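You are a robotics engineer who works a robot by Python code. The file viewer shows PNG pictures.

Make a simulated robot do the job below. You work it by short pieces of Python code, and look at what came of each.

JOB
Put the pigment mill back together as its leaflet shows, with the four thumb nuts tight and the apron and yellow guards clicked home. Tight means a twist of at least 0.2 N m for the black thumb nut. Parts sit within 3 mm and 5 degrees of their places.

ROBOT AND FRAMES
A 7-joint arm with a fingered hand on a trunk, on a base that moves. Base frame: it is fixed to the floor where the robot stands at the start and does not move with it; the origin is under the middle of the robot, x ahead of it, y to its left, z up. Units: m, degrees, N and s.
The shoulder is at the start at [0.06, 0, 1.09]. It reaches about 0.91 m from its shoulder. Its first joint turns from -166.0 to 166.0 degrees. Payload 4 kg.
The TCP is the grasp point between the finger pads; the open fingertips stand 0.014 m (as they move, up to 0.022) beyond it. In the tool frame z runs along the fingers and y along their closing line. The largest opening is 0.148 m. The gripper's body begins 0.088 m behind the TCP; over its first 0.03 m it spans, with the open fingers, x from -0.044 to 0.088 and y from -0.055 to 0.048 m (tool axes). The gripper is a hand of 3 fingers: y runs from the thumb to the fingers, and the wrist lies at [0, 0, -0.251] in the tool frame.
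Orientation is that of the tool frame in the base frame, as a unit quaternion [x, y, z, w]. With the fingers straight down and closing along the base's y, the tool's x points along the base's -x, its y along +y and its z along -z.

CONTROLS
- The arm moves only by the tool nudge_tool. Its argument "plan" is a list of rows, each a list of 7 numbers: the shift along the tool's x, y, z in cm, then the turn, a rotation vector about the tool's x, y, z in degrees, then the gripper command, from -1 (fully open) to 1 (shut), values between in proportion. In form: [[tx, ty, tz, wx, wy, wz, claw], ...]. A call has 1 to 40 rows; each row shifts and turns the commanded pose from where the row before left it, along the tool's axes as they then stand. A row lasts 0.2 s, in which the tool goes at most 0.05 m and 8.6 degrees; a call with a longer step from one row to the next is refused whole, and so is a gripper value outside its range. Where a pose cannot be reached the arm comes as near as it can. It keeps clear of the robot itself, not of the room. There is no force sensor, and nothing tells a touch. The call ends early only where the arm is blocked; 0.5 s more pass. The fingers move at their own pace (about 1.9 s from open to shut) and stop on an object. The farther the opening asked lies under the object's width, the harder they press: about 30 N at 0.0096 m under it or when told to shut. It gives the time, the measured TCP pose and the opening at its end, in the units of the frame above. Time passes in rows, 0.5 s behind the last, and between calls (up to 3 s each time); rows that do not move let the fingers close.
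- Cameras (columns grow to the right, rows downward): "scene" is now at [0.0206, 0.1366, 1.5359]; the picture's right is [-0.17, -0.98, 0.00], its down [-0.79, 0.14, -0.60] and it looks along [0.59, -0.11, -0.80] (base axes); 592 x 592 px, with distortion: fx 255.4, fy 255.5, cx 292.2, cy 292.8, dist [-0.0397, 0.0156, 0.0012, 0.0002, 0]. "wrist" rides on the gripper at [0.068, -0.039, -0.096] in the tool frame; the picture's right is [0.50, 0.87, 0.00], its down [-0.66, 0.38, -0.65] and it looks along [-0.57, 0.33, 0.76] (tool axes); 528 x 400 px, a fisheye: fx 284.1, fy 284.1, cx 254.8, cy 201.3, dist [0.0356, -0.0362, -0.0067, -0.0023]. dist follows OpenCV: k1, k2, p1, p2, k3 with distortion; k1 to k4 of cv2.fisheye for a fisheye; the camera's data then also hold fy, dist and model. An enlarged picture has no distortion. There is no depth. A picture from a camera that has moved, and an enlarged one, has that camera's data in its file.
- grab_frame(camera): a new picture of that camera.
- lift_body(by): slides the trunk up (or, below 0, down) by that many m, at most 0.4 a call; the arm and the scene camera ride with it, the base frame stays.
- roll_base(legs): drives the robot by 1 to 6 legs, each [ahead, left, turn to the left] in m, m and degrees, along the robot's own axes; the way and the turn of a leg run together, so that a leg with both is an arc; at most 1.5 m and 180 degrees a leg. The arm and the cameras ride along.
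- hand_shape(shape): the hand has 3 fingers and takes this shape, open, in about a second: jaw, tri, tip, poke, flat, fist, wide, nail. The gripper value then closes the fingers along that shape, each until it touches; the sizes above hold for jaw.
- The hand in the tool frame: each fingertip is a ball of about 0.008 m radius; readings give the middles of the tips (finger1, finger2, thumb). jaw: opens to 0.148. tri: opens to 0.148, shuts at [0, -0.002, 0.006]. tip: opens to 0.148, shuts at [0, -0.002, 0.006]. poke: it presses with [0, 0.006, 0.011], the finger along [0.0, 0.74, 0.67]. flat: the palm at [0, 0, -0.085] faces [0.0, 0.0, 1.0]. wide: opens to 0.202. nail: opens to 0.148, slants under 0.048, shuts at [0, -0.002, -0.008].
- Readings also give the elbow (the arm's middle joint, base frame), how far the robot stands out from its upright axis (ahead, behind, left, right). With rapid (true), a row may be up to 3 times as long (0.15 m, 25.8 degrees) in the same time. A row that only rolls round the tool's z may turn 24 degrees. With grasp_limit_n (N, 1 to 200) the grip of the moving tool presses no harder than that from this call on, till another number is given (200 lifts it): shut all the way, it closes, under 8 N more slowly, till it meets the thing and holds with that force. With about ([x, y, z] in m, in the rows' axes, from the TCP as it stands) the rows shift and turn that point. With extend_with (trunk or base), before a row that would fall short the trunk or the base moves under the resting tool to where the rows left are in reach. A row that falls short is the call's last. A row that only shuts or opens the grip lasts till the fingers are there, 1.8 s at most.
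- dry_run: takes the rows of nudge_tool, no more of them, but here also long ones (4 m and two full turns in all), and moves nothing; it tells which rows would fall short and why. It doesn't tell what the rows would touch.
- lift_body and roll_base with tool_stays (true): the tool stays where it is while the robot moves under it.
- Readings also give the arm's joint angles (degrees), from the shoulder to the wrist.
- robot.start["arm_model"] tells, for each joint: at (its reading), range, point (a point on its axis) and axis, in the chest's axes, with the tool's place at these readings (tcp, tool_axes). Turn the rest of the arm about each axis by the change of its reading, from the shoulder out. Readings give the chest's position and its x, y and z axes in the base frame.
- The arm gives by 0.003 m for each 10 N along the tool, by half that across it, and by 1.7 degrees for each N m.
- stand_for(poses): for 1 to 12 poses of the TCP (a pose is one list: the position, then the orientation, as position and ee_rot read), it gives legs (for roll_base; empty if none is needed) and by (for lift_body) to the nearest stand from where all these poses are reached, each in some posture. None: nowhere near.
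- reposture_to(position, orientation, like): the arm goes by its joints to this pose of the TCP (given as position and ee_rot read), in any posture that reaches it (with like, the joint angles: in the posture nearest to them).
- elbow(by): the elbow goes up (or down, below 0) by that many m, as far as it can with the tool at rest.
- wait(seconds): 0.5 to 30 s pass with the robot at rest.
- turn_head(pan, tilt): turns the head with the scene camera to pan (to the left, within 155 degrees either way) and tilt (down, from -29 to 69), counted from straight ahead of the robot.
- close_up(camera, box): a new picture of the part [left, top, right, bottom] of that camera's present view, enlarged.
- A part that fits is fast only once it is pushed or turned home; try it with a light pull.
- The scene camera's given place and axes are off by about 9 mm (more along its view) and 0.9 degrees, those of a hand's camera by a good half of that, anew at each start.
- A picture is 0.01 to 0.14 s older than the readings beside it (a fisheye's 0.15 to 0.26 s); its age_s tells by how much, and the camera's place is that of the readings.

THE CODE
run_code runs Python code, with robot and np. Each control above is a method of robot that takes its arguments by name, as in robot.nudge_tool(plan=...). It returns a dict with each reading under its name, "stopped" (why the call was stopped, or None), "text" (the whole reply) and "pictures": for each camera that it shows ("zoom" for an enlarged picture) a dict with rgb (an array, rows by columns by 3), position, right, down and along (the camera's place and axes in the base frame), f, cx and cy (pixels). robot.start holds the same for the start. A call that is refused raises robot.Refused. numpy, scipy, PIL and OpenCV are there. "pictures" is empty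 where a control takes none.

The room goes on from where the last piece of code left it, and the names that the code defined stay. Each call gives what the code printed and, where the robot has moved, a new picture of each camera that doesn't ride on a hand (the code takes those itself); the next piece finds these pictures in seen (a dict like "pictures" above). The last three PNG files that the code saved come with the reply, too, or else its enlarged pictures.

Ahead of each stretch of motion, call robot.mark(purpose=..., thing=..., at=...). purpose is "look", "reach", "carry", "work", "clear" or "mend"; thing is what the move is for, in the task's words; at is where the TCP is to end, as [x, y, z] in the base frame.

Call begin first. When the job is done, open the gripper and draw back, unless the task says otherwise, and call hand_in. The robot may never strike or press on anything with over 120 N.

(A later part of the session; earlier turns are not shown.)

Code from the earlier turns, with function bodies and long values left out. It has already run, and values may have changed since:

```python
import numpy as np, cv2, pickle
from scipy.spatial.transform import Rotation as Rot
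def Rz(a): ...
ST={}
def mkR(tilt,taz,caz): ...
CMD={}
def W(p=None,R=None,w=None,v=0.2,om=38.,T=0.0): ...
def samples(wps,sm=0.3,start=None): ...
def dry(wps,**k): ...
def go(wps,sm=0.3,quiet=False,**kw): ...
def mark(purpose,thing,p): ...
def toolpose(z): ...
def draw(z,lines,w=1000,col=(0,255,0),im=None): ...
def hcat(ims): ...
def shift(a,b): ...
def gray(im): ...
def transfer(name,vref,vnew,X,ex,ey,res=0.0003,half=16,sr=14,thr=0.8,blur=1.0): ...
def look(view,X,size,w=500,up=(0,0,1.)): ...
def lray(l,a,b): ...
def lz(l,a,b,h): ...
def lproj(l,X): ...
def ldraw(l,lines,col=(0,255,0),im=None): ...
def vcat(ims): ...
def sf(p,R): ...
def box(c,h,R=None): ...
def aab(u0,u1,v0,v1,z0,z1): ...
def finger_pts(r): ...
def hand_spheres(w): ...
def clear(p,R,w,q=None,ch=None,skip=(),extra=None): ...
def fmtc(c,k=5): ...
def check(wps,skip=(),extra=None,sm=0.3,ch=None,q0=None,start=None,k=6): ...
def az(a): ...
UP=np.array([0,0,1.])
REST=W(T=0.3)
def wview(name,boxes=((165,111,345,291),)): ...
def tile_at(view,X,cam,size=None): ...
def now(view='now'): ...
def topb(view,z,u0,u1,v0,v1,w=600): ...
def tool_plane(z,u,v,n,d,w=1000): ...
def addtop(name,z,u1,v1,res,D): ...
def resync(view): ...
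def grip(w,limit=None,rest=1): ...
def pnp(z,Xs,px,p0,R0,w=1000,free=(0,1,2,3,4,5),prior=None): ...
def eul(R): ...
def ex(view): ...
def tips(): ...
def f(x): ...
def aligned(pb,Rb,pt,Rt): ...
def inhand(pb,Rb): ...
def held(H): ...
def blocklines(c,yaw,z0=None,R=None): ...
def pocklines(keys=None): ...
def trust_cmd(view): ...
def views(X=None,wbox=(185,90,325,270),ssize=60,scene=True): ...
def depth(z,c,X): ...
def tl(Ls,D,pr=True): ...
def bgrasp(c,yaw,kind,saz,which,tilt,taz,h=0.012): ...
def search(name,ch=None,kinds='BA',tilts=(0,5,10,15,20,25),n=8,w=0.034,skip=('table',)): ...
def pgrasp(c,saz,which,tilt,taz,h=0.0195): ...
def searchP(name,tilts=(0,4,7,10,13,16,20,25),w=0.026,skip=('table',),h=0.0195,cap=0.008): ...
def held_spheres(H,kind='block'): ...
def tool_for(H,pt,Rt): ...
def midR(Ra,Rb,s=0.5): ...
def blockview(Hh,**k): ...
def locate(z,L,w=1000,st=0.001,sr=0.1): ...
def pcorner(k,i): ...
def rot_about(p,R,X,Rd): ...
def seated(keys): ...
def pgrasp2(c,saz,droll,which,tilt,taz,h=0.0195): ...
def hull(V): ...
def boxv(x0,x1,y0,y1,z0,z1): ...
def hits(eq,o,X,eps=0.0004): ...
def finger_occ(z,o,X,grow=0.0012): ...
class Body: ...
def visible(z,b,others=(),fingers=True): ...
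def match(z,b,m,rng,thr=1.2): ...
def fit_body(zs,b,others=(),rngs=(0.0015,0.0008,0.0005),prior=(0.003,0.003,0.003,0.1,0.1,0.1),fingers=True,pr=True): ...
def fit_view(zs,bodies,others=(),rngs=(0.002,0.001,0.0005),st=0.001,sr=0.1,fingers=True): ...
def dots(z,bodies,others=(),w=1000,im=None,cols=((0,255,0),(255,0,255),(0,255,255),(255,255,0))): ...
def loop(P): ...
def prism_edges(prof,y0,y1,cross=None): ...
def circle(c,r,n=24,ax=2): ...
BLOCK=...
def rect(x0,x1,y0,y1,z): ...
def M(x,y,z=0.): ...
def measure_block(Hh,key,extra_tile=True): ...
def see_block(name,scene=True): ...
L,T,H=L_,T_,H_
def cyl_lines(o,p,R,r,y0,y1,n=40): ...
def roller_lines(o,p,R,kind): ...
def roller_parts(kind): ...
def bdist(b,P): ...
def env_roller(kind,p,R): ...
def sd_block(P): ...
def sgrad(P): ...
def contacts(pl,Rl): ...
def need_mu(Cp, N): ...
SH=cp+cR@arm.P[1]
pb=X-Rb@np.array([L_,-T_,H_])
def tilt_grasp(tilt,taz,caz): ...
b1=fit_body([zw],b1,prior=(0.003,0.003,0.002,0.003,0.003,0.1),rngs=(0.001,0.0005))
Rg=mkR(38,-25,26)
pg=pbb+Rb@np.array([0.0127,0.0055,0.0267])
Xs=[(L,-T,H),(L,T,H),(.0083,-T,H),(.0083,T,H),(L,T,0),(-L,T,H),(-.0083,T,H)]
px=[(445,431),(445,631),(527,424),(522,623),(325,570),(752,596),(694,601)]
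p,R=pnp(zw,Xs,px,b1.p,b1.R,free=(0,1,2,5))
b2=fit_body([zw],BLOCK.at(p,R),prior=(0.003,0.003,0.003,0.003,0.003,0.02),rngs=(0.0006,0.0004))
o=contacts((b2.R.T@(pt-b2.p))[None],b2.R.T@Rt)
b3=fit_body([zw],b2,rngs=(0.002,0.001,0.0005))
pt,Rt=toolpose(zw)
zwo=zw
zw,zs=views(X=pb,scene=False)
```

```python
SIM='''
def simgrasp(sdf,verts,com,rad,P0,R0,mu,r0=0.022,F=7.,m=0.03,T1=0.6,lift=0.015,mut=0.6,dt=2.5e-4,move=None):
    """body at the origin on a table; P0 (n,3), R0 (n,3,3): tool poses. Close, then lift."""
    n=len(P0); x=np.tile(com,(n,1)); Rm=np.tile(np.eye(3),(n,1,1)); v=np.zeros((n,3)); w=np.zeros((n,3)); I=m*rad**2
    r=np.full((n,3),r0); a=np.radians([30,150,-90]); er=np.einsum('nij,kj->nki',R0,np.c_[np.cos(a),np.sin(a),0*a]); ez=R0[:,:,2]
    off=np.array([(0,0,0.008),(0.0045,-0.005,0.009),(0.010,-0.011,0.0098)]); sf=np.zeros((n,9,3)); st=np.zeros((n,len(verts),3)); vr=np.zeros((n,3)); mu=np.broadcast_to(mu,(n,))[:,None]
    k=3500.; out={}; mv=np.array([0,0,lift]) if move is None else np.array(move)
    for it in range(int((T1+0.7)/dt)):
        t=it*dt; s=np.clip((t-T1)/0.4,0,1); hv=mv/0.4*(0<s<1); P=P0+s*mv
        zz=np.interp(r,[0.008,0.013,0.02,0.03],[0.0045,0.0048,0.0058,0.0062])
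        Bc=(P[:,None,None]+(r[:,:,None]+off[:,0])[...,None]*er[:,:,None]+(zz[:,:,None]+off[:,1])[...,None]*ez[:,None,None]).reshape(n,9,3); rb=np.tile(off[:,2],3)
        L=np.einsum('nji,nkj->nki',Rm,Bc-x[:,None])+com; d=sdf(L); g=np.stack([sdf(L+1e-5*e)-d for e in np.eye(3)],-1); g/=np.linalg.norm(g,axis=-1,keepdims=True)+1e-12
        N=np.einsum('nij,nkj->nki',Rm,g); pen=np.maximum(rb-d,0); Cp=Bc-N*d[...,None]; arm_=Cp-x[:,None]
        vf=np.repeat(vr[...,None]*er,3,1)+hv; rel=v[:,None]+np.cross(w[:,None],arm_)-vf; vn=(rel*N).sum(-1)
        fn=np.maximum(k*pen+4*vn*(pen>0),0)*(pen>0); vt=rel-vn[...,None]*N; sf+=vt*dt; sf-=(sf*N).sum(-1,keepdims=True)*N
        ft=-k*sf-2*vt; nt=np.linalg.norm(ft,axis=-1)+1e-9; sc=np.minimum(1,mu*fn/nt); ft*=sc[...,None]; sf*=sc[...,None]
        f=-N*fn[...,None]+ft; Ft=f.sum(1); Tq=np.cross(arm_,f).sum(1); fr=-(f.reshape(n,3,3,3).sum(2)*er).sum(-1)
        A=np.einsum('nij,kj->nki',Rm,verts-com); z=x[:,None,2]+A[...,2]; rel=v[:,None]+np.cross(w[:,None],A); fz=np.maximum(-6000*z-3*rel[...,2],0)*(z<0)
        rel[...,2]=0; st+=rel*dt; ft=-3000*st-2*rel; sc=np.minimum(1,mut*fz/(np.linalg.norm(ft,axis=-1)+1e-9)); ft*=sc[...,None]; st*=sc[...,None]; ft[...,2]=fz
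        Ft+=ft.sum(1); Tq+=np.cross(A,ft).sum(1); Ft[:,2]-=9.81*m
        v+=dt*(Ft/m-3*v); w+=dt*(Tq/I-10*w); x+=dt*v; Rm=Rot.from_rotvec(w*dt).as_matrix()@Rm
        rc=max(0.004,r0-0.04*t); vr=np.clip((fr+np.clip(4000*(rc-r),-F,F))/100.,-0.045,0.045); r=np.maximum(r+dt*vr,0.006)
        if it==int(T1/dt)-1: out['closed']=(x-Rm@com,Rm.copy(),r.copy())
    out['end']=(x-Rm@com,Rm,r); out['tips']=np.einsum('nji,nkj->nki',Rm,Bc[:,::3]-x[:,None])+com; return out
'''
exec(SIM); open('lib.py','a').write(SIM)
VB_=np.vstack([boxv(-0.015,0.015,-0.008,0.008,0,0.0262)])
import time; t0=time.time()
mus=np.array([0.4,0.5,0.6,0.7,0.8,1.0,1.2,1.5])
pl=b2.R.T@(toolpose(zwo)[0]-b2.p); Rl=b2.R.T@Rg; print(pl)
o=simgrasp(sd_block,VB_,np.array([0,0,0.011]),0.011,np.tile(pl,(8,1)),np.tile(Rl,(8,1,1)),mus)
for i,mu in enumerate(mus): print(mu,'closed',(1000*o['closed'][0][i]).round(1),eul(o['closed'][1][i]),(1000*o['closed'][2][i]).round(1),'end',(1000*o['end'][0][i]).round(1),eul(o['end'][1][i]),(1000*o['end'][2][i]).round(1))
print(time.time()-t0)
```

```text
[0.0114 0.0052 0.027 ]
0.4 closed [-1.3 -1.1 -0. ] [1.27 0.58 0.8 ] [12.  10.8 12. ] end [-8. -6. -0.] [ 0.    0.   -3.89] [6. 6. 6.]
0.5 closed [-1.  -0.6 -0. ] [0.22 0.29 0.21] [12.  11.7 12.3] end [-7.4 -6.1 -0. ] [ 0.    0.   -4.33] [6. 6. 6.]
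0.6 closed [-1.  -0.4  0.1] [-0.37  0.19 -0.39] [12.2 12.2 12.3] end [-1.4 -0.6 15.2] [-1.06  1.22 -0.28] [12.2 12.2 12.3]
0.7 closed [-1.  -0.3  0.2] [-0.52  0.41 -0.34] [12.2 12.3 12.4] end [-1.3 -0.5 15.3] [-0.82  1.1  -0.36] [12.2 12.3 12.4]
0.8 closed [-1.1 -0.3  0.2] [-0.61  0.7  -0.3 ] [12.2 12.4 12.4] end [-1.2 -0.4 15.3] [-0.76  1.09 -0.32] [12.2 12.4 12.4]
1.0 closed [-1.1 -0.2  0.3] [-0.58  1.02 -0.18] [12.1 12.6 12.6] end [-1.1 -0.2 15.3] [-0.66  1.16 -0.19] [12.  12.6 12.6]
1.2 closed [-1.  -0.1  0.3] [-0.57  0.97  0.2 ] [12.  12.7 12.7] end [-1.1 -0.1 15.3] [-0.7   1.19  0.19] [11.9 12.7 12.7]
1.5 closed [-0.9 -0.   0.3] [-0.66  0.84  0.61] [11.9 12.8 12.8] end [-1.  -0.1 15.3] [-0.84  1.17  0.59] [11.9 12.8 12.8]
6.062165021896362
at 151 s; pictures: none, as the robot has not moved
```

```python
rng=np.random.default_rng(0); t0=time.time()
cands=[]
for caz in range(0,120,12):
    R=mkR(36,-25,caz); Rl=Rz(-107.7)@R
    G=np.array([(x,y,z) for x in np.arange(-0.014,0.0161,0.002) for y in np.arange(-0.006,0.0101,0.002) for z in np.arange(0.016,0.0271,0.002)])
    o=contacts(G,Rl); ok=o[0][0]&o[1][0]&o[2][0]; r=np.stack([a[1] for a in o],1); Bc=np.stack([a[2] for a in o],1)
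    low=np.min([(G+Rl@np.array([0.027*np.cos(a),0.027*np.sin(a),0.006]))[:,2] for a in np.radians([30,150,-90])],axis=0)
    ok&=(np.ptp(r,axis=1)<0.006)&(low>0.0065)&(Bc[...,2].max(1)<0.031)&(r.max(1)<0.025)
    idx=np.where(ok)[0]; print(caz,len(idx),end='; ')
    for j in idx: cands.append((caz,G[j],Rl))
print(len(cands))
sel=cands if len(cands)<500 else [cands[i] for i in rng.choice(len(cands),500,replace=False)]
sdb=lambda P:sd_block(P)+0.0006
o=simgrasp(sdb,VB_,np.array([0,0,0.011]),0.011,np.array([c[1] for c in sel]),np.array([c[2] for c in sel]),0.45,r0=0.027,T1=0.7,dt=4e-4)
held_=o['end'][0][:,2]>0.008; tiltb=np.degrees(np.arccos(o['end'][1][:,2,2]))
print('held',held_.sum(),'toppled',((tiltb>45)&~held_).sum(),time.time()-t0)
for i in np.where(held_)[0]: print(sel[i][0],(1000*sel[i][1]).round(0),'tilt %.0f'%tiltb[i],eul(o['end'][1][i]).round(0),'tips',(1000*o['tips'][i]).round(0).tolist())
```

```text
.0, -14.0, 24.0], [-0.0, 8.0, 19.0], [5.0, -14.0, 18.0]]
24 [ 2.  0. 22.] tilt 25 [-25.  -2. -18.] tips [[1.0, -6.0, 24.0], [1.0, 4.0, 23.0], [21.0, -2.0, 17.0]]
24 [ 4. -4. 22.] tilt 26 [-20. -17.  18.] tips [[1.0, -13.0, 18.0], [3.0, 13.0, 12.0], [8.0, -14.0, 11.0]]
24 [ 4. -2. 22.] tilt 45 [-45.  -8. -27.] tips [[4.0, -14.0, 18.0], [1.0, -3.0, 20.0], [20.0, -5.0, 14.0]]
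24 [ 4. -2. 24.] tilt 35 [-35.   1. -18.] tips [[1.0, -9.0, 21.0], [1.0, 1.0, 21.0], [21.0, -4.0, 16.0]]
24 [ 4.  0. 22.] tilt 24 [-24.  -1. -20.] tips [[1.0, -3.0, 21.0], [1.0, 7.0, 19.0], [20.0, 1.0, 14.0]]
24 [ 6. -2. 22.] tilt 23 [-23.  -1. -19.] tips [[1.0, -3.0, 21.0], [1.0, 7.0, 19.0], [21.0, 1.0, 14.0]]
24 [ 6. -2. 24.] tilt 45 [-45.   6.  -7.] tips [[1.0, -7.0, 21.0], [5.0, 13.0, 26.0], [21.0, -1.0, 18.0]]
24 [ 6.  0. 22.] tilt 23 [-23.  -2. -20.] tips [[1.0, -3.0, 21.0], [1.0, 7.0, 19.0], [21.0, 1.0, 14.0]]
24 [ 8. -2. 22.] tilt 25 [-25.  -0. -22.] tips [[1.0, -2.0, 21.0], [1.0, 8.0, 20.0], [21.0, 3.0, 15.0]]
24 [ 8. -2. 24.] tilt 10 [-10.   2. -21.] tips [[1.0, -3.0, 23.0], [1.0, 7.0, 18.0], [20.0, 0.0, 17.0]]
24 [ 8.  0. 22.] tilt 36 [-36.  -2. -18.] tips [[1.0, -5.0, 23.0], [1.0, 5.0, 23.0], [21.0, 0.0, 16.0]]
24 [12.  0. 26.] tilt 17 [-12.  12.  -1.] tips [[2.0, 2.0, 25.0], [7.0, 14.0, 21.0], [21.0, 1.0, 21.0]]
24 [12.  2. 26.] tilt 17 [-12.  12.  -2.] tips [[2.0, 2.0, 25.0], [8.0, 14.0, 21.0], [21.0, 2.0, 21.0]]
24 [12.  4. 26.] tilt 18 [-12.  13.  -1.] tips [[2.0, 1.0, 25.0], [8.0, 14.0, 21.0], [21.0, 2.0, 21.0]]
24 [12.  6. 26.] tilt 18 [-13.  13.  -1.] tips [[2.0, 2.0, 25.0], [9.0, 14.0, 21.0], [21.0, 2.0, 21.0]]
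24 [12.  8. 26.] tilt 17 [-11.  13.   1.] tips [[1.0, 3.0, 26.0], [9.0, 14.0, 21.0], [21.0, 2.0, 21.0]]
36 [ 2. -2. 20.] tilt 12 [-7.  9. 11.] tips [[2.0, 3.0, 20.0], [8.0, 14.0, 15.0], [21.0, 2.0, 13.0]]
36 [ 2.  0. 20.] tilt 11 [-4. 10. 11.] tips [[2.0, 4.0, 20.0], [6.0, 14.0, 15.0], [21.0, 1.0, 13.0]]
36 [ 2.  0. 22.] tilt 16 [-12.  10.   4.] tips [[2.0, -1.0, 21.0], [7.0, 13.0, 16.0], [21.0, 2.0, 15.0]]
36 [ 2.  0. 24.] tilt 14 [-6. 12. 10.] tips [[2.0, -1.0, 24.0], [8.0, 14.0, 18.0], [21.0, -1.0, 18.0]]
36 [ 4. -2. 20.] tilt 13 [-8. 10. 11.] tips [[2.0, 3.0, 20.0], [8.0, 14.0, 15.0], [20.0, 3.0, 13.0]]
36 [ 4. -2. 22.] tilt 22 [-20.  10.   9.] tips [[2.0, 0.0, 21.0], [7.0, 13.0, 19.0], [21.0, 2.0, 14.0]]
36 [ 4. -2. 24.] tilt 14 [-6. 12. 10.] tips [[2.0, -1.0, 24.0], [8.0, 14.0, 18.0], [21.0, -0.0, 18.0]]
36 [ 4.  0. 20.] tilt 11 [-4. 10. 10.] tips [[2.0, 4.0, 20.0], [6.0, 14.0, 15.0], [20.0, 2.0, 13.0]]
36 [ 4.  0. 22.] tilt 16 [-12.  11.   5.] tips [[2.0, -1.0, 21.0], [7.0, 14.0, 17.0], [21.0, 2.0, 15.0]]
36 [ 4.  0. 24.] tilt 14 [-6. 12. 10.] tips [[2.0, -1.0, 24.0], [8.0, 14.0, 18.0], [21.0, -1.0, 18.0]]
36 [ 4.  2. 20.] tilt 11 [-5. 10. 10.] tips [[2.0, 4.0, 20.0], [6.0, 14.0, 15.0], [20.0, 1.0, 13.0]]
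36 [ 4.  2. 22.] tilt 14 [-9. 11.  5.] tips [[2.0, -1.0, 22.0], [7.0, 14.0, 16.0], [21.0, 1.0, 15.0]]
36 [ 6. -2. 20.] tilt 10 [-4.  9. 10.] tips [[2.0, 4.0, 19.0], [6.0, 14.0, 15.0], [21.0, 2.0, 13.0]]
36 [ 6. -2. 22.] tilt 16 [-12.  11.   4.] tips [[2.0, -1.0, 21.0], [6.0, 13.0, 17.0], [21.0, 2.0, 15.0]]
36 [ 6.  0. 20.] tilt 10 [-4. 10. 11.] tips [[2.0, 4.0, 20.0], [6.0, 14.0, 15.0], [20.0, 1.0, 13.0]]
36 [ 6.  0. 22.] tilt 16 [-12.  11.   5.] tips [[2.0, -1.0, 21.0], [7.0, 14.0, 17.0], [21.0, 2.0, 15.0]]
36 [ 6.  0. 24.] tilt 14 [-6. 12. 10.] tips [[2.0, -1.0, 24.0], [8.0, 14.0, 18.0], [21.0, -0.0, 18.0]]
36 [ 6.  2. 20.] tilt 10 [-4.  9.  9.] tips [[1.0, 4.0, 19.0], [6.0, 14.0, 15.0], [20.0, 2.0, 13.0]]
36 [ 6.  2. 22.] tilt 19 [-18.   6. -10.] tips [[1.0, -3.0, 21.0], [1.0, 7.0, 19.0], [20.0, 1.0, 14.0]]
36 [ 8.  0. 20.] tilt 11 [-4. 10. 10.] tips [[2.0, 3.0, 20.0], [6.0, 14.0, 14.0], [20.0, 0.0, 13.0]]
36 [ 8.  0. 22.] tilt 14 [-9. 10.  0.] tips [[2.0, -3.0, 22.0], [5.0, 13.0, 16.0], [21.0, 0.0, 15.0]]
36 [ 8.  0. 24.] tilt 13 [-6. 12. 10.] tips [[2.0, -1.0, 24.0], [7.0, 14.0, 18.0], [21.0, -1.0, 17.0]]
36 [ 8.  2. 20.] tilt 9 [-3.  9.  8.] tips [[1.0, 4.0, 19.0], [5.0, 14.0, 14.0], [20.0, 2.0, 13.0]]
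36 [ 8.  2. 22.] tilt 35 [-35.   4.  -8.] tips [[1.0, -6.0, 23.0], [1.0, 5.0, 24.0], [21.0, 0.0, 17.0]]
36 [10.  0. 20.] tilt 11 [-4. 10. 11.] tips [[2.0, 2.0, 20.0], [7.0, 14.0, 14.0], [21.0, -0.0, 13.0]]
36 [10.  0. 22.] tilt 14 [-12.   8.  -8.] tips [[1.0, -4.0, 22.0], [2.0, 10.0, 18.0], [20.0, 1.0, 16.0]]
36 [10.  0. 24.] tilt 7 [  3.   7. -11.] tips [[1.0, -2.0, 24.0], [1.0, 7.0, 18.0], [20.0, -1.0, 17.0]]
36 [10.  0. 26.] tilt 16 [ 12.  10. -10.] tips [[1.0, -2.0, 25.0], [1.0, 6.0, 18.0], [20.0, -1.0, 19.0]]
36 [10.  2. 22.] tilt 13 [-8. 11.  2.] tips [[2.0, -3.0, 22.0], [6.0, 13.0, 15.0], [21.0, -0.0, 16.0]]
36 [10.  2. 24.] tilt 7 [  4.   6. -10.] tips [[1.0, -2.0, 24.0], [1.0, 6.0, 18.0], [20.0, -1.0, 17.0]]
36 [10.  2. 26.] tilt 16 [ 12.  10. -10.] tips [[1.0, -1.0, 25.0], [1.0, 6.0, 18.0], [20.0, -1.0, 19.0]]
36 [10.  4. 26.] tilt 16 [ 12.  11. -11.] tips [[1.0, -1.0, 25.0], [1.0, 7.0, 18.0], [20.0, -0.0, 19.0]]
36 [10.  6. 26.] tilt 17 [-7. 16. 10.] tips [[2.0, 2.0, 25.0], [8.0, 14.0, 20.0], [21.0, 2.0, 20.0]]
36 [10.  8. 26.] tilt 17 [-6. 16. 11.] tips [[1.0, 3.0, 25.0], [9.0, 14.0, 21.0], [21.0, 2.0, 21.0]]
36 [12.  2. 20.] tilt 30 [-30.   3.  -8.] tips [[1.0, -5.0, 24.0], [1.0, 5.0, 24.0], [21.0, 0.0, 16.0]]
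36 [12.  2. 22.] tilt 10 [ -9.   6. -10.] tips [[1.0, -3.0, 22.0], [1.0, 6.0, 18.0], [20.0, -0.0, 15.0]]
36 [12.  2. 24.] tilt 9 [  5.   7. -10.] tips [[1.0, -2.0, 24.0], [1.0, 6.0, 18.0], [20.0, -1.0, 17.0]]
36 [12.  4. 24.] tilt 13 [-5. 12.  9.] tips [[2.0, -0.0, 24.0], [7.0, 14.0, 18.0], [21.0, -1.0, 17.0]]
36 [12.  6. 24.] tilt 14 [-6. 13. 10.] tips [[2.0, -0.0, 24.0], [9.0, 14.0, 18.0], [21.0, 1.0, 18.0]]
48 [ 4.  2. 24.] tilt 11 [ 0. 11.  1.] tips [[1.0, -4.0, 23.0], [1.0, 6.0, 18.0], [20.0, -2.0, 15.0]]
48 [ 6.  2. 24.] tilt 11 [-6.  9.  2.] tips [[1.0, -4.0, 24.0], [1.0, 6.0, 21.0], [21.0, -1.0, 16.0]]
48 [ 6.  4. 24.] tilt 12 [ 2. 12. -1.] tips [[1.0, -3.0, 23.0], [1.0, 7.0, 18.0], [20.0, -0.0, 16.0]]
48 [ 8.  2. 24.] tilt 11 [-0. 11.  1.] tips [[1.0, -4.0, 23.0], [1.0, 6.0, 18.0], [21.0, -2.0, 15.0]]
48 [ 8.  2. 26.] tilt 17 [12. 13.  1.] tips [[1.0, -2.0, 25.0], [1.0, 6.0, 18.0], [20.0, -2.0, 17.0]]
48 [10.  0. 24.] tilt 12 [-7.  9.  2.] tips [[1.0, -4.0, 24.0], [1.0, 6.0, 21.0], [21.0, -1.0, 16.0]]
48 [10.  2. 24.] tilt 13 [-9.  9.  2.] tips [[1.0, -4.0, 24.0], [1.0, 6.0, 21.0], [21.0, -1.0, 16.0]]
48 [10.  2. 26.] tilt 17 [12. 13.  1.] tips [[1.0, -2.0, 25.0], [1.0, 6.0, 18.0], [20.0, -2.0, 17.0]]
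48 [10.  4. 24.] tilt 12 [ 4. 11. -0.] tips [[1.0, -2.0, 24.0], [1.0, 7.0, 18.0], [20.0, -0.0, 16.0]]
48 [12.  0. 26.] tilt 41 [ 41.  -1. -16.] tips [[8.0, 1.0, 32.0], [2.0, 5.0, 21.0], [21.0, -0.0, 20.0]]
48 [12.  2. 24.] tilt 18 [-16.   9.   2.] tips [[1.0, -6.0, 24.0], [1.0, 4.0, 22.0], [21.0, -2.0, 17.0]]
48 [12.  4. 24.] tilt 19 [-17.   9.   2.] tips [[1.0, -6.0, 24.0], [1.0, 4.0, 23.0], [21.0, -2.0, 17.0]]
60 [ 6.  6. 26.] tilt 23 [ 2. 23. 37.] tips [[2.0, 1.0, 25.0], [11.0, 14.0, 22.0], [21.0, 3.0, 21.0]]
60 [ 8.  4. 26.] tilt 21 [11. 18.  9.] tips [[1.0, -2.0, 24.0], [1.0, 7.0, 18.0], [20.0, 1.0, 17.0]]
60 [10.  2. 26.] tilt 35 [ 35.   2. -10.] tips [[7.0, -1.0, 33.0], [2.0, 4.0, 25.0], [20.0, 0.0, 18.0]]
60 [14.  2. 26.] tilt 43 [ 43.   4. -14.] tips [[11.0, 2.0, 32.0], [2.0, 7.0, 22.0], [21.0, 3.0, 21.0]]
72 [ 6.  6. 26.] tilt 51 [49. 17.  5.] tips [[4.0, 4.0, 31.0], [1.0, 7.0, 22.0], [21.0, 4.0, 20.0]]
72 [ 8.  4. 26.] tilt 14 [-9. 11.  4.] tips [[9.0, -14.0, 26.0], [2.0, 4.0, 22.0], [21.0, 0.0, 18.0]]
72 [ 8.  6. 26.] tilt 13 [-6. 12.  4.] tips [[9.0, -13.0, 27.0], [2.0, 4.0, 23.0], [21.0, 0.0, 19.0]]
72 [10.  4. 26.] tilt 14 [-9. 11.  4.] tips [[9.0, -14.0, 25.0], [2.0, 4.0, 22.0], [21.0, -0.0, 18.0]]
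72 [10.  6. 26.] tilt 14 [-9. 11.  4.] tips [[9.0, -14.0, 26.0], [2.0, 4.0, 22.0], [21.0, -0.0, 19.0]]
72 [12.  6. 26.] tilt 14 [-9. 11.  3.] tips [[9.0, -14.0, 26.0], [2.0, 4.0, 22.0], [21.0, -0.0, 19.0]]
at 151 s; pictures: none, as the robot has not moved
```

```python
t0=time.time(); cands=[]
for caz in (24,36,48,60):
    Rl=Rz(-107.7)@mkR(34,-24,caz)
    for x in (0.006,0.009,0.012):
        for y in (0.0,0.002,0.004):
            for z in (0.0205,0.022,0.0235,0.025):
                for mu,sh in ((0.4,0),(0.8,0)): cands.append((caz,np.array([x,y,z]),Rl,mu))
o=simgrasp(sd_block,VB_,np.array([0,0,0.011]),0.011,np.array([c[1] for c in cands]),np.array([c[2] for c in cands]),np.array([c[3] for c in cands]),r0=0.022,T1=0.6,dt=4e-4,F=4.5)
held_=o['end'][0][:,2]>0.008; tiltb=np.degrees(np.arccos(o['end'][1][:,2,2])); tp=o['tips']
wedge=((np.abs(tp[...,1])<0.009)&(tp[...,2]<0.0255)&(np.abs(tp[...,0])<0.004)).any(1)
for i in range(0,len(cands),2):
    s=''.join('H' if held_[j] and not wedge[j] else 'w' if held_[j] else 'T' if tiltb[j]>45 else '.' for j in (i,i+1))
    if i%8==0: print('\n',cands[i][0],(1000*cands[i][1][:2]).round(0),end=' ')
    print(s,'%2.0f/%2.0f'%(tiltb[i],tiltb[i+1]),end=' | ')
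print(time.time()-t0)
```

```text
code119:9: RuntimeWarning: invalid value encountered in arccos
  held_=o['end'][0][:,2]>0.008; tiltb=np.degrees(np.arccos(o['end'][1][:,2,2])); tp=o['tips']

 24 [6. 0.] HH 37/50 | HH 27/20 | HH 22/11 | .H  0/30 | 
 24 [6. 2.] HH 90/103 | HH 29/ 9 | ..  9/27 | TH 90/28 | 
 24 [6. 4.] TH 90/59 | .H  0/11 | .H  7/22 | TH 90/27 | 
 24 [9. 0.] HH 37/41 | HH 27/20 | H. 13/23 | HH 22/29 | 
 24 [9. 2.] HH 90/75 | H. 31/23 | .H nan/13 | .H  0/14 | 
 24 [9. 4.] TH 90/90 | .H  0/14 | .H  0/14 | .H  0/17 | 
 24 [12.  0.] HH 42/44 | HH 28/ 1 | HH 10/ 6 | HH 11/ 6 | 
 24 [12.  2.] TT 90/90 | TH 90/ 1 | H. 12/26 | HH 12/ 6 | 
 24 [12.  4.] HH 15/ 5 | HH 10/ 4 | H. 11/26 | HH 12/25 | 
 36 [6. 0.] HH 17/19 | HH 17/14 | wH  5/12 | Hw 11/ 6 | 
 36 [6. 2.] HH 20/20 | HH 17/14 | ww  0/16 | HH 11/10 | 
 36 [6. 4.] wH 75/54 | HH 35/15 | wH  5/19 | Hw 11/34 | 
 36 [9. 0.] ww  4/ 5 | ww  3/ 3 | wH  2/ 5 | wH  8/ 7 | 
 36 [9. 2.] ww  4/ 4 | ww  3/ 3 | wH  2/ 4 | wH  9/ 7 | 
 36 [9. 4.] HH 37/36 | Hw 35/ 3 | wH  5/ 4 | wH  5/ 8 | 
 36 [12.  0.] ww  3/ 3 | ww  4/ 3 | wH  3/ 5 | wH  8/ 9 | 
 36 [12.  2.] ww  3/ 3 | wH  4/ 3 | HH  7/ 5 | wH  6/ 9 | 
 36 [12.  4.] HH 24/21 | wH  6/ 3 | HH  7/ 5 | HH  9/ 7 | 
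 48 [6. 0.] ww  8/ 6 | wH  5/ 6 | ww  7/ 4 | wH 16/14 | 
 48 [6. 2.] wH  7/ 6 | wH  5/ 6 | ww  6/ 4 | wH 15/ 3 | 
 48 [6. 4.] ww  8/ 3 | ww  6/ 3 | ww  6/ 5 | wH 10/ 8 | 
 48 [9. 0.] ww  7/ 3 | wH  6/ 6 | ww  7/ 4 | wH 15/ 3 | 
 48 [9. 2.] ww  7/ 8 | ww  6/ 3 | ww  6/ 4 | wH 14/ 3 | 
 48 [9. 4.] ww  8/ 7 | ww  6/ 3 | ww  8/ 5 | wH 10/ 8 | 
 48 [12.  0.] ww  7/ 2 | ww  7/ 3 | wH 16/ 7 | wH 15/ 1 | 
 48 [12.  2.] ww  8/ 1 | ww  6/ 3 | wH 13/ 8 | wH 15/ 2 | 
 48 [12.  4.] ww  7/ 3 | Hw 10/ 2 | wH 14/ 9 | wH 16/ 1 | 
 60 [6. 0.] Hw 13/ 5 | HH 13/ 8 | ww 10/ 6 | HH 14/ 8 | 
 60 [6. 2.] Hw 14/ 5 | Hw 23/ 7 | Hw 25/ 9 | wH 14/ 8 | 
 60 [6. 4.] Hw 16/ 6 | Hw 23/ 8 | Hw 13/12 | wH 12/ 7 | 
 60 [9. 0.] HH 22/14 | ww 10/ 4 | HH 12/ 7 | HH 15/11 | 
 60 [9. 2.] Hw 13/ 5 | Hw 21/ 7 | ww 12/ 9 | wH 16/ 8 | 
 60 [9. 4.] Hw 17/ 7 | Hw 23/ 8 | Hw 13/10 | wH 13/ 7 | 
 60 [12.  0.] ww  6/ 3 | wH 10/ 9 | HH 12/ 5 | .H  0/ 1 | 
 60 [12.  2.] HH 19/13 | HH 21/19 | wH 13/ 3 | ww  5/ 2 | 
 60 [12.  4.] HH 24/19 | HH 21/17 | wH 12/ 3 | wH  6/ 3 | 34.90138530731201
at 151 s; pictures: none, as the robot has not moved
```

```python
Rg=mkR(36,-24.5,40)
mark('mend','orange bearing block',pg-0.003*UP)
wp=[W(CMD['p']+np.array([0,-0.002,0.0]),Rg,0.030,T=0.5),REST]
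CMD['w']=0.0
check(wp); go(wp); 
zw,zs=views(X=pb,scene=False)
b0=BLOCK.at(b2.p+np.array([0.002,-0.002,0]),Rz(107.7))
b3=fit_body([zw],b0,prior=(0.003,0.003,0.0005,0.003,0.003,0.1),rngs=(0.003,0.002,0.001,0.0005)); print(b3.p,eul(b3.R))
dots(zw,[b3]).save('a.png')
```

```text
6 rows; ik err 0.0 mm q end [156. -82. 120.  29.  42.  50.  86.] | leaflet 10(wrist@5), nutL 17(th@5), table 21(th@5), leaffoot 29(f2@3), apronL 35(f1@3), rib 39(f2@5)
err mm [-0.1214 -0.3829 -1.8037] deg [-0.0295 -0.2729 -0.1288]
t 152.2 stopped None p [1.1221 0.0711 0.8897] z [ 0.5382 -0.2454 -0.8063] y [ 0.0715 -0.9399  0.3338] w 0.0295 jaw
  q [155.7, -82.2, 120.1, 29.9, 42.3, 49.8, 86.1] elbow [0.6613 0.1066 1.1175] tips [[0.0203, 0.0107, 0.0064], [-0.0194, 0.0111, 0.0057], [0.0001, -0.0234, 0.0059]]
exact-cmd mm [ 0.58  0.8  -3.04] deg [ 0.05 -0.33 -0.2 ]
fit: n [99] moved mm [ 2.74 -0.94  0.03] deg [-0.1   0.05 -1.83] sd [0.06 0.25 0.38] [0.16 0.15 0.19] cost 0.34
[1.1375 0.0593 0.8526] [  0.07   0.08 105.87]
at 152 s; pictures: scene, a.png
```

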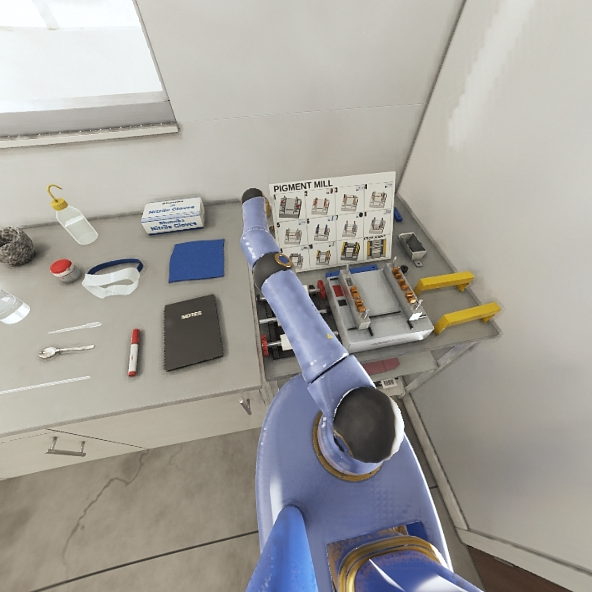

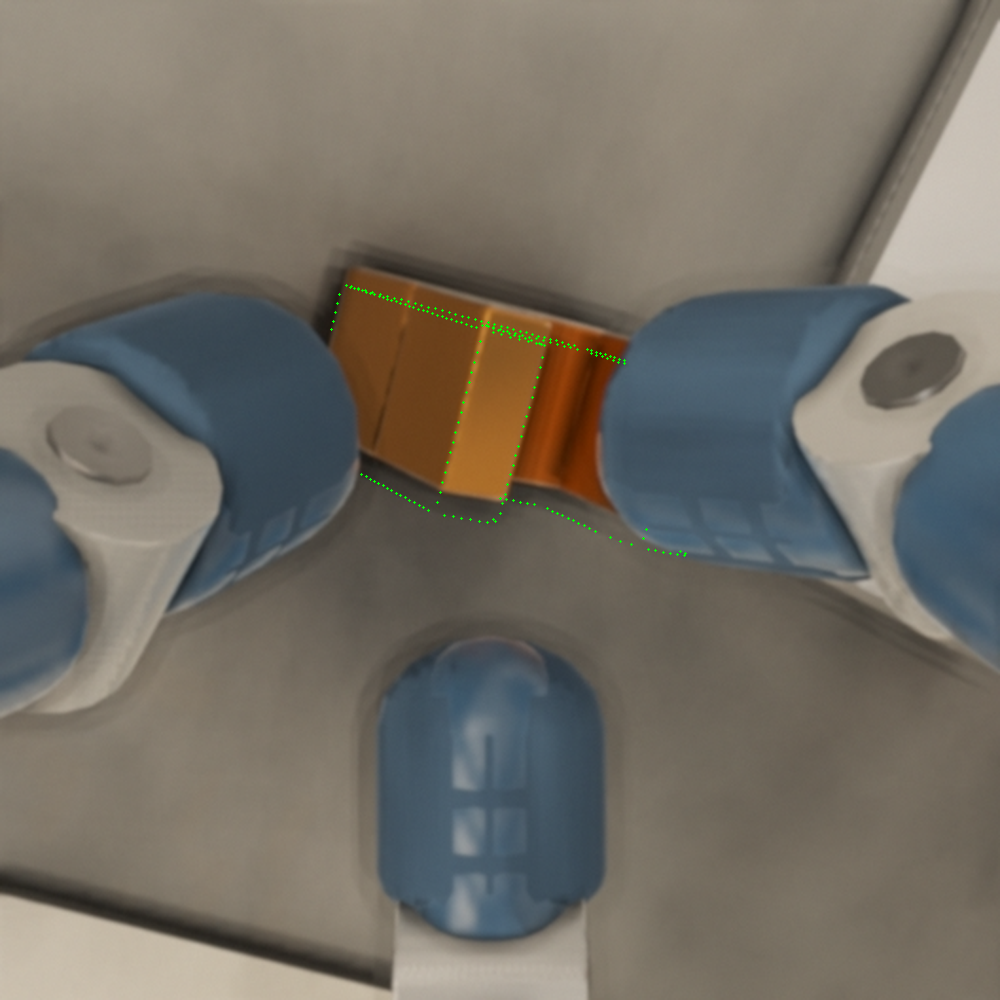

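```python
zw,zs=views(X=pb,scene=False)
b0=BLOCK.at(b3.p+np.array([0.0019,0.0005,0]),Rz(106.5))
b3=fit_body([zw],b0,prior=(0.003,0.003,0.001,0.003,0.003,0.1),rngs=(0.001,0.0007,0.0005)); print(b3.p,eul(b3.R))
dots(zw,[b3]).save('a.png')
```

```text
exact-cmd mm [ 0.58  0.8  -3.04] deg [ 0.05 -0.33 -0.2 ]
fit: n [193] moved mm [0.01 1.62 2.16] deg [-0.17  0.37 -0.12] sd [0.06 0.2  0.31] [0.16 0.12 0.12] cost 0.31
[1.1394 0.0614 0.8547] [  0.4    0.06 106.38]
at 152 s; pictures: a.png
```

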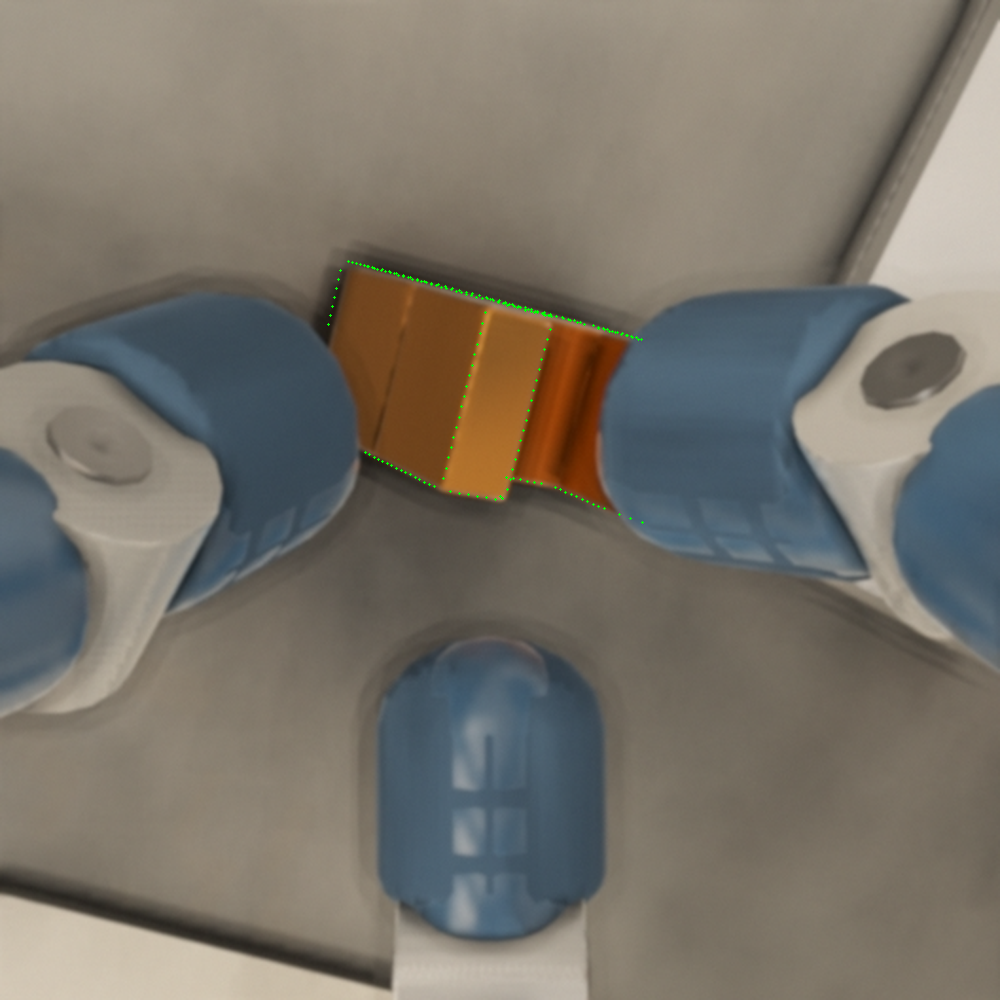

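```python
t0=time.time(); cands=[]
for caz in (34,42,50):
    Rl=Rz(-106.4)@mkR(39,-22.5,caz)
    for x in (0.010,0.012,0.014):
        for y in (0.001,0.003,0.005):
            for z in (0.0215,0.023,0.0245,0.026):
                for mu in (0.4,0.6,0.9): cands.append((caz,np.array([x,y,z]),Rl,mu))
o=simgrasp(sd_block,VB_,np.array([0,0,0.011]),0.011,np.array([c[1] for c in cands]),np.array([c[2] for c in cands]),np.array([c[3] for c in cands]),r0=0.022,T1=0.6,dt=4e-4,F=4.5)
held_=o['end'][0][:,2]>0.008; tiltb=np.degrees(np.arccos(np.clip(o['end'][1][:,2,2],-1,1))); tp=o['tips']
wedge=((np.abs(tp[...,1])<0.009)&(tp[...,2]<0.0255)&(np.abs(tp[...,0])<0.004)).any(1)
for i in range(0,len(cands),3):
    s=''.join('H' if held_[j] and not wedge[j] else 'w' if held_[j] else 'T' if tiltb[j]>45 else '.' for j in (i,i+1,i+2))
    if i%12==0: print('\n',cands[i][0],(1000*cands[i][1][:2]).round(0),end=' ')
    print(s,'%2.0f/%2.0f/%2.0f'%tuple(tiltb[i:i+3]),end=' | ')
print(time.time()-t0)
```

```text
34 [10.  1.] www  8/ 7/ 7 | HHH 11/ 8/10 | wHH  6/ 8/ 9 | wHH  8/11/ 1 | 
 34 [10.  3.] wwH  9/ 7/ 6 | HHH 11/ 7/ 7 | wHH  6/ 8/10 | wHH  7/11/ 1 | 
 34 [10.  5.] wHH 11/ 8/ 9 | HHH 11/10/ 9 | wHH  6/ 9/10 | HHH 15/12/ 0 | 
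 34 [12.  1.] www  8/ 7/ 7 | HHH 11/ 7/ 8 | HHH 14/10/ 2 | wHH  7/ 6/ 4 | 
 34 [12.  3.] www  9/ 7/ 7 | HHH 11/ 7/ 9 | HHH 14/ 9/11 | wHH  8/12/ 2 | 
 34 [12.  5.] www 12/ 6/ 6 | HHH 11/ 7/ 7 | HHH 13/10/ 3 | HHH 16/13/ 1 | 
 34 [14.  1.] www 10/ 6/ 5 | HHH 13/ 8/ 8 | HHH 15/10/ 2 | HHH 19/13/ 5 | 
 34 [14.  3.] www 11/ 6/ 5 | HHH 14/ 8/ 9 | HHH 16/11/11 | HHH 18/15/ 7 | 
 34 [14.  5.] www 12/ 6/ 6 | HHH 14/ 8/10 | HHH 14/11/12 | HHH 18/ 8/ 2 | 
 42 [10.  1.] www  7/ 6/ 6 | www 10/ 8/ 7 | wwH 11/ 6/11 | wwH 12/11/ 1 | 
 42 [10.  3.] www  7/ 6/ 5 | www 10/ 8/ 7 | wwH 11/ 6/10 | wwH 12/11/ 1 | 
 42 [10.  5.] www  7/ 6/ 5 | wwH 11/ 8/ 7 | wHH  9/ 9/10 | wHH 13/14/ 3 | 
 42 [12.  1.] www  8/ 6/ 6 | wwH 10/ 8/ 8 | wHH 10/10/ 2 | wHH 14/33/ 2 | 
 42 [12.  3.] www  8/ 6/ 6 | wwH  8/ 8/ 8 | wHH  8/10/ 2 | wHH 12/10/ 1 | 
 42 [12.  5.] www  8/ 6/ 6 | wHH 11/ 8/10 | HHH 15/12/ 1 | HHH 12/26/ 6 | 
 42 [14.  1.] www  8/ 6/ 6 | wHH 11/ 9/ 3 | HHH  1/ 2/ 2 | HHH 37/28/ 2 | 
 42 [14.  3.] www  8/ 6/ 6 | wHH 10/ 9/ 2 | HHH 16/ 1/ 1 | H.H 13/19/ 1 | 
 42 [14.  5.] wwH  8/ 7/ 7 | wHH 11/11/ 1 | HHH 17/17/ 1 | H.H 21/ 0/18 | 
 50 [10.  1.] www  8/ 6/ 6 | wwH 10/ 7/10 | wwH 30/12/ 2 | www 38/ 3/ 3 | 
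 50 [10.  3.] www  8/ 7/ 5 | wwH 11/ 8/10 | wwH 13/ 5/ 2 | wwH 37/30/ 3 | 
 50 [10.  5.] www  8/ 7/ 6 | wwH  9/ 8/ 2 | wwH 12/11/ 4 | wHH 14/13/12 | 
 50 [12.  1.] www 14/ 9/ 6 | wwH 10/ 8/ 5 | wwH 38/ 3/ 2 | www 39/ 4/ 5 | 
 50 [12.  3.] www 15/10/ 6 | HHH 23/11/ 3 | wHH 38/ 3/ 1 | wwH 39/31/ 2 | 
 50 [12.  5.] wwH 10/10/ 3 | wHH 10/ 3/ 1 | THH 90/ 3/ 2 | THH 90/30/24 | 
 50 [14.  1.] wHH  9/13/ 4 | HHH  6/ 4/ 2 | THH 74/ 0/ 1 | www 39/32/ 4 | 
 50 [14.  3.] wHH 11/16/ 4 | HHH  6/ 2/ 2 | THH 90/ 1/ 1 | wwH 38/32/ 5 | 
 50 [14.  5.] HHH 20/19/ 2 | HHH  5/ 1/ 1 | .HH 23/ 1/ 1 | THH 90/26/21 | 36.96098470687866
at 152 s; pictures: none, as the robot has not moved
```

```python
Rg=mkR(39,-22.5,34); Rb=Rz(106.4); pbb=np.array([1.1394,0.0607,0.8534])
pg=pbb+Rb@np.array([0.013,0.0035,0.0238]); print(pg,np.linalg.norm(pg-0.251*Rg[:,2]-SH))
wp=[W(pg+np.array([-0.002,0.001,0.008]),Rg,v=0.03,om=12),W(pg,Rg,v=0.025),REST]
check(wp); dry(wp)
for P_,R_,w_ in samples(wp):
    P=np.array([P_+R_@np.array(t) for t in ST['fingertips']]); print((1000*(sd_block((P-pbb)@Rb)-0.008)).round(1),(1000*(P[:,2]-pbb[2])).round(1))
```

```text
[1.1324 0.0722 0.8772] 0.6563082953214078
8 rows; ik err 1.1 mm q end [156. -84. 121.  30.  42.  45.  93.] | table 6(f2@7), leaflet 10(wrist@0), nutL 17(th@0), leaffoot 18(f2@7), apronL 31(f1@7), counter 37(th@4)
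8 rows: every row is in reach
fingertips at the last pose, as now bent (base frame): [[1.116, 0.291, 0.886], [1.086, 0.279, 0.864], [1.095, 0.317, 0.865]]
[12.6 14.4 11.5] [46.3 27.8 25.6]
[12.1 13.5 11.4] [45.8 26.9 25.1]
[10.9 11.1 11.2] [44.3 24.5 23.6]
[ 9.7  8.3 10.9] [42.7 21.9 22.1]
[ 8.1  6.1 10.4] [40.4 18.8 19.8]
[4.8 4.8 9.6] [36.3 14.6 15.7]
[2.8 3.9 9.1] [33.6 11.9 13. ]
[2.5 3.9 9.1] [33.3 11.6 12.7]
[2.5 3.9 9.1] [33.3 11.6 12.7]
at 152 s; pictures: scene
```

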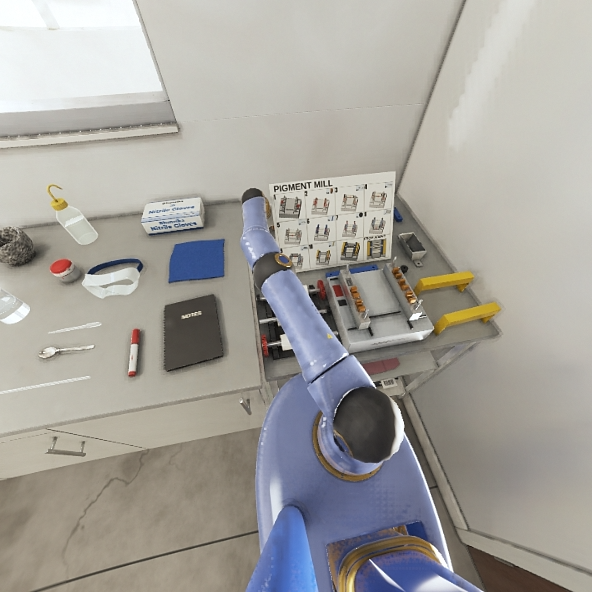

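```python
go(wp,quiet=True)
zw,zs=views(X=pb,scene=False)
b4=fit_body([zw],BLOCK.at(pbb,Rb),prior=(0.003,0.003,0.002,0.003,0.003,0.02),rngs=(0.0012,0.0007,0.0005)); print(b4.p,eul(b4.R))
pt,Rt=toolpose(zw); print('tcp in block',(1000*b4.R.T@(pt-b4.p)).round(1))
dots(zw,[b4]).save('a.png')
```

```text
err mm [ 0.5604 -0.5145 -1.2   ] deg [ 0.0432  0.1123 -0.0146]
exact-cmd mm [-0.44  0.07 -1.66] deg [0.06 0.02 0.01]
fit: n [218] moved mm [ 0.34 -0.94 -1.24] deg [-0.12 -0.05  0.17] sd [0.04 0.13 0.18] [0.13 0.1  0.12] cost 0.18
[1.1397 0.0598 0.8522] [ -0.01   0.13 106.57]
tcp in block [14.   3.5 25.1]
at 154 s; pictures: scene, a.png
```

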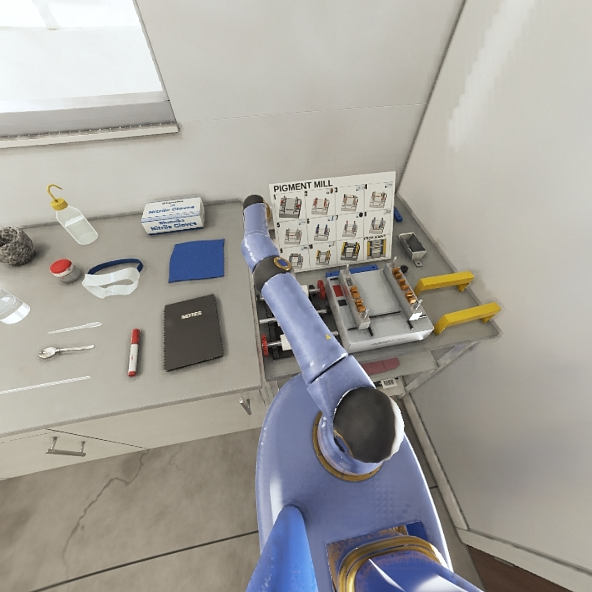

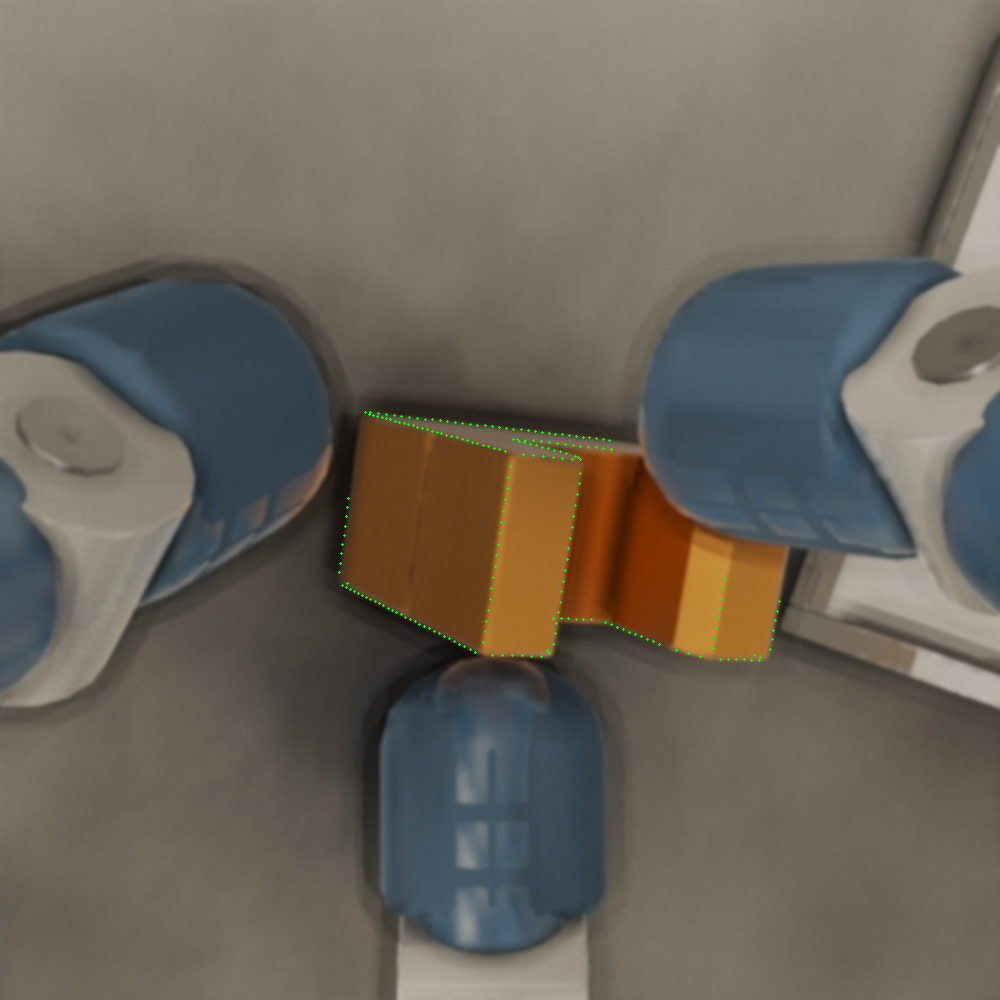

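```python
go([W(CMD['p']+Rb@np.array([-0.001,0,-0.0018]),v=0.01)],quiet=True)
grip(0.0,limit=9)
zw,zs=views(X=pb,scene=False)
draw(zw,[]).save('a.png')
```

```text
err mm [ 0.2182  0.1508 -0.9   ] deg [ 0.2446 -0.1174  0.0825]
t 156.3 width 0.0104 r [0.0137 0.0091 0.0106] z [0.0048 0.0036 0.0049] None
exact-cmd mm [ 0.3  -0.84 -0.8 ] deg [0.17 0.06 0.  ]
at 156 s; pictures: scene, a.png
```

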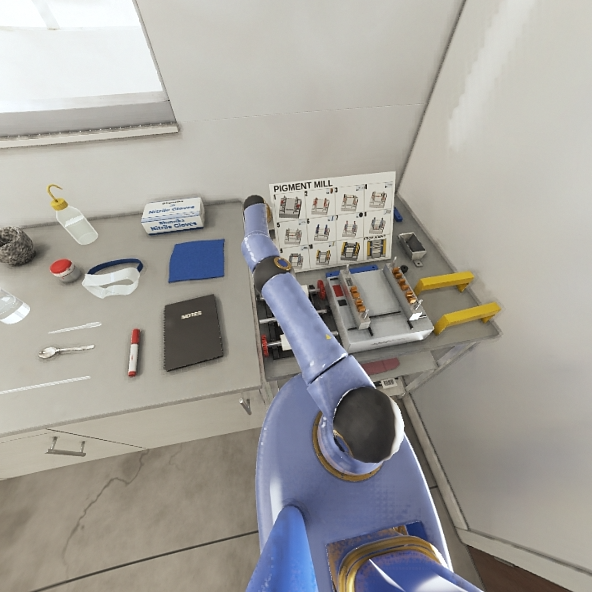

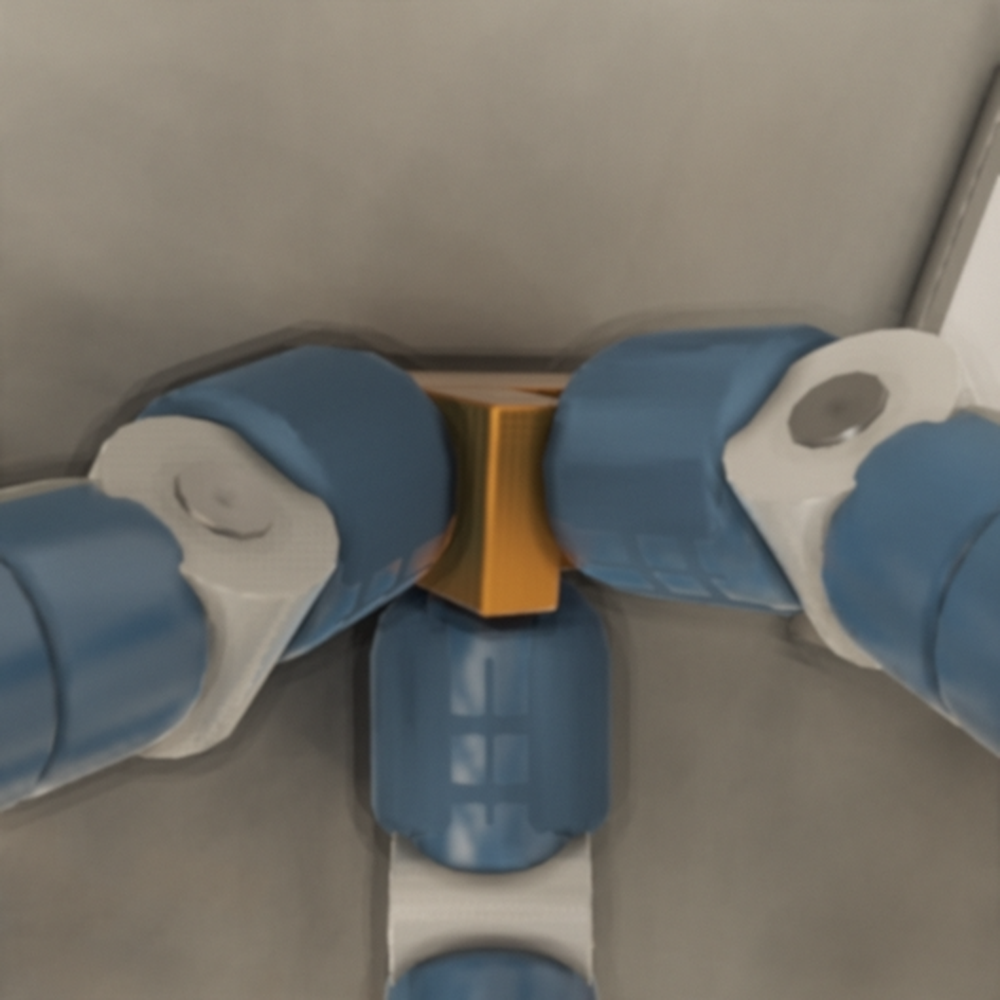

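```python
mark('carry','orange bearing block',np.array([0.83,0.24,0.932]))
go([W(CMD['p']+np.array([-0.003,0.002,0.010]),v=0.03),REST],quiet=True); tips()
zwo=zw; zw,zs=views(X=pb,scene=False)
hcat([draw(zwo,[]),draw(zw,[])]).save('a.png')
```

```text
err mm [ 0.6903 -1.2328 -0.9   ] deg [ 0.2517 -0.0096  0.0702]
w 0.0108 r [0.0132 0.0089 0.0106] z [0.0046 0.0035 0.0049]
exact-cmd mm [ 0.59 -1.44 -1.74] deg [0.12 0.1  0.1 ]
at 158 s; pictures: scene, a.png
```

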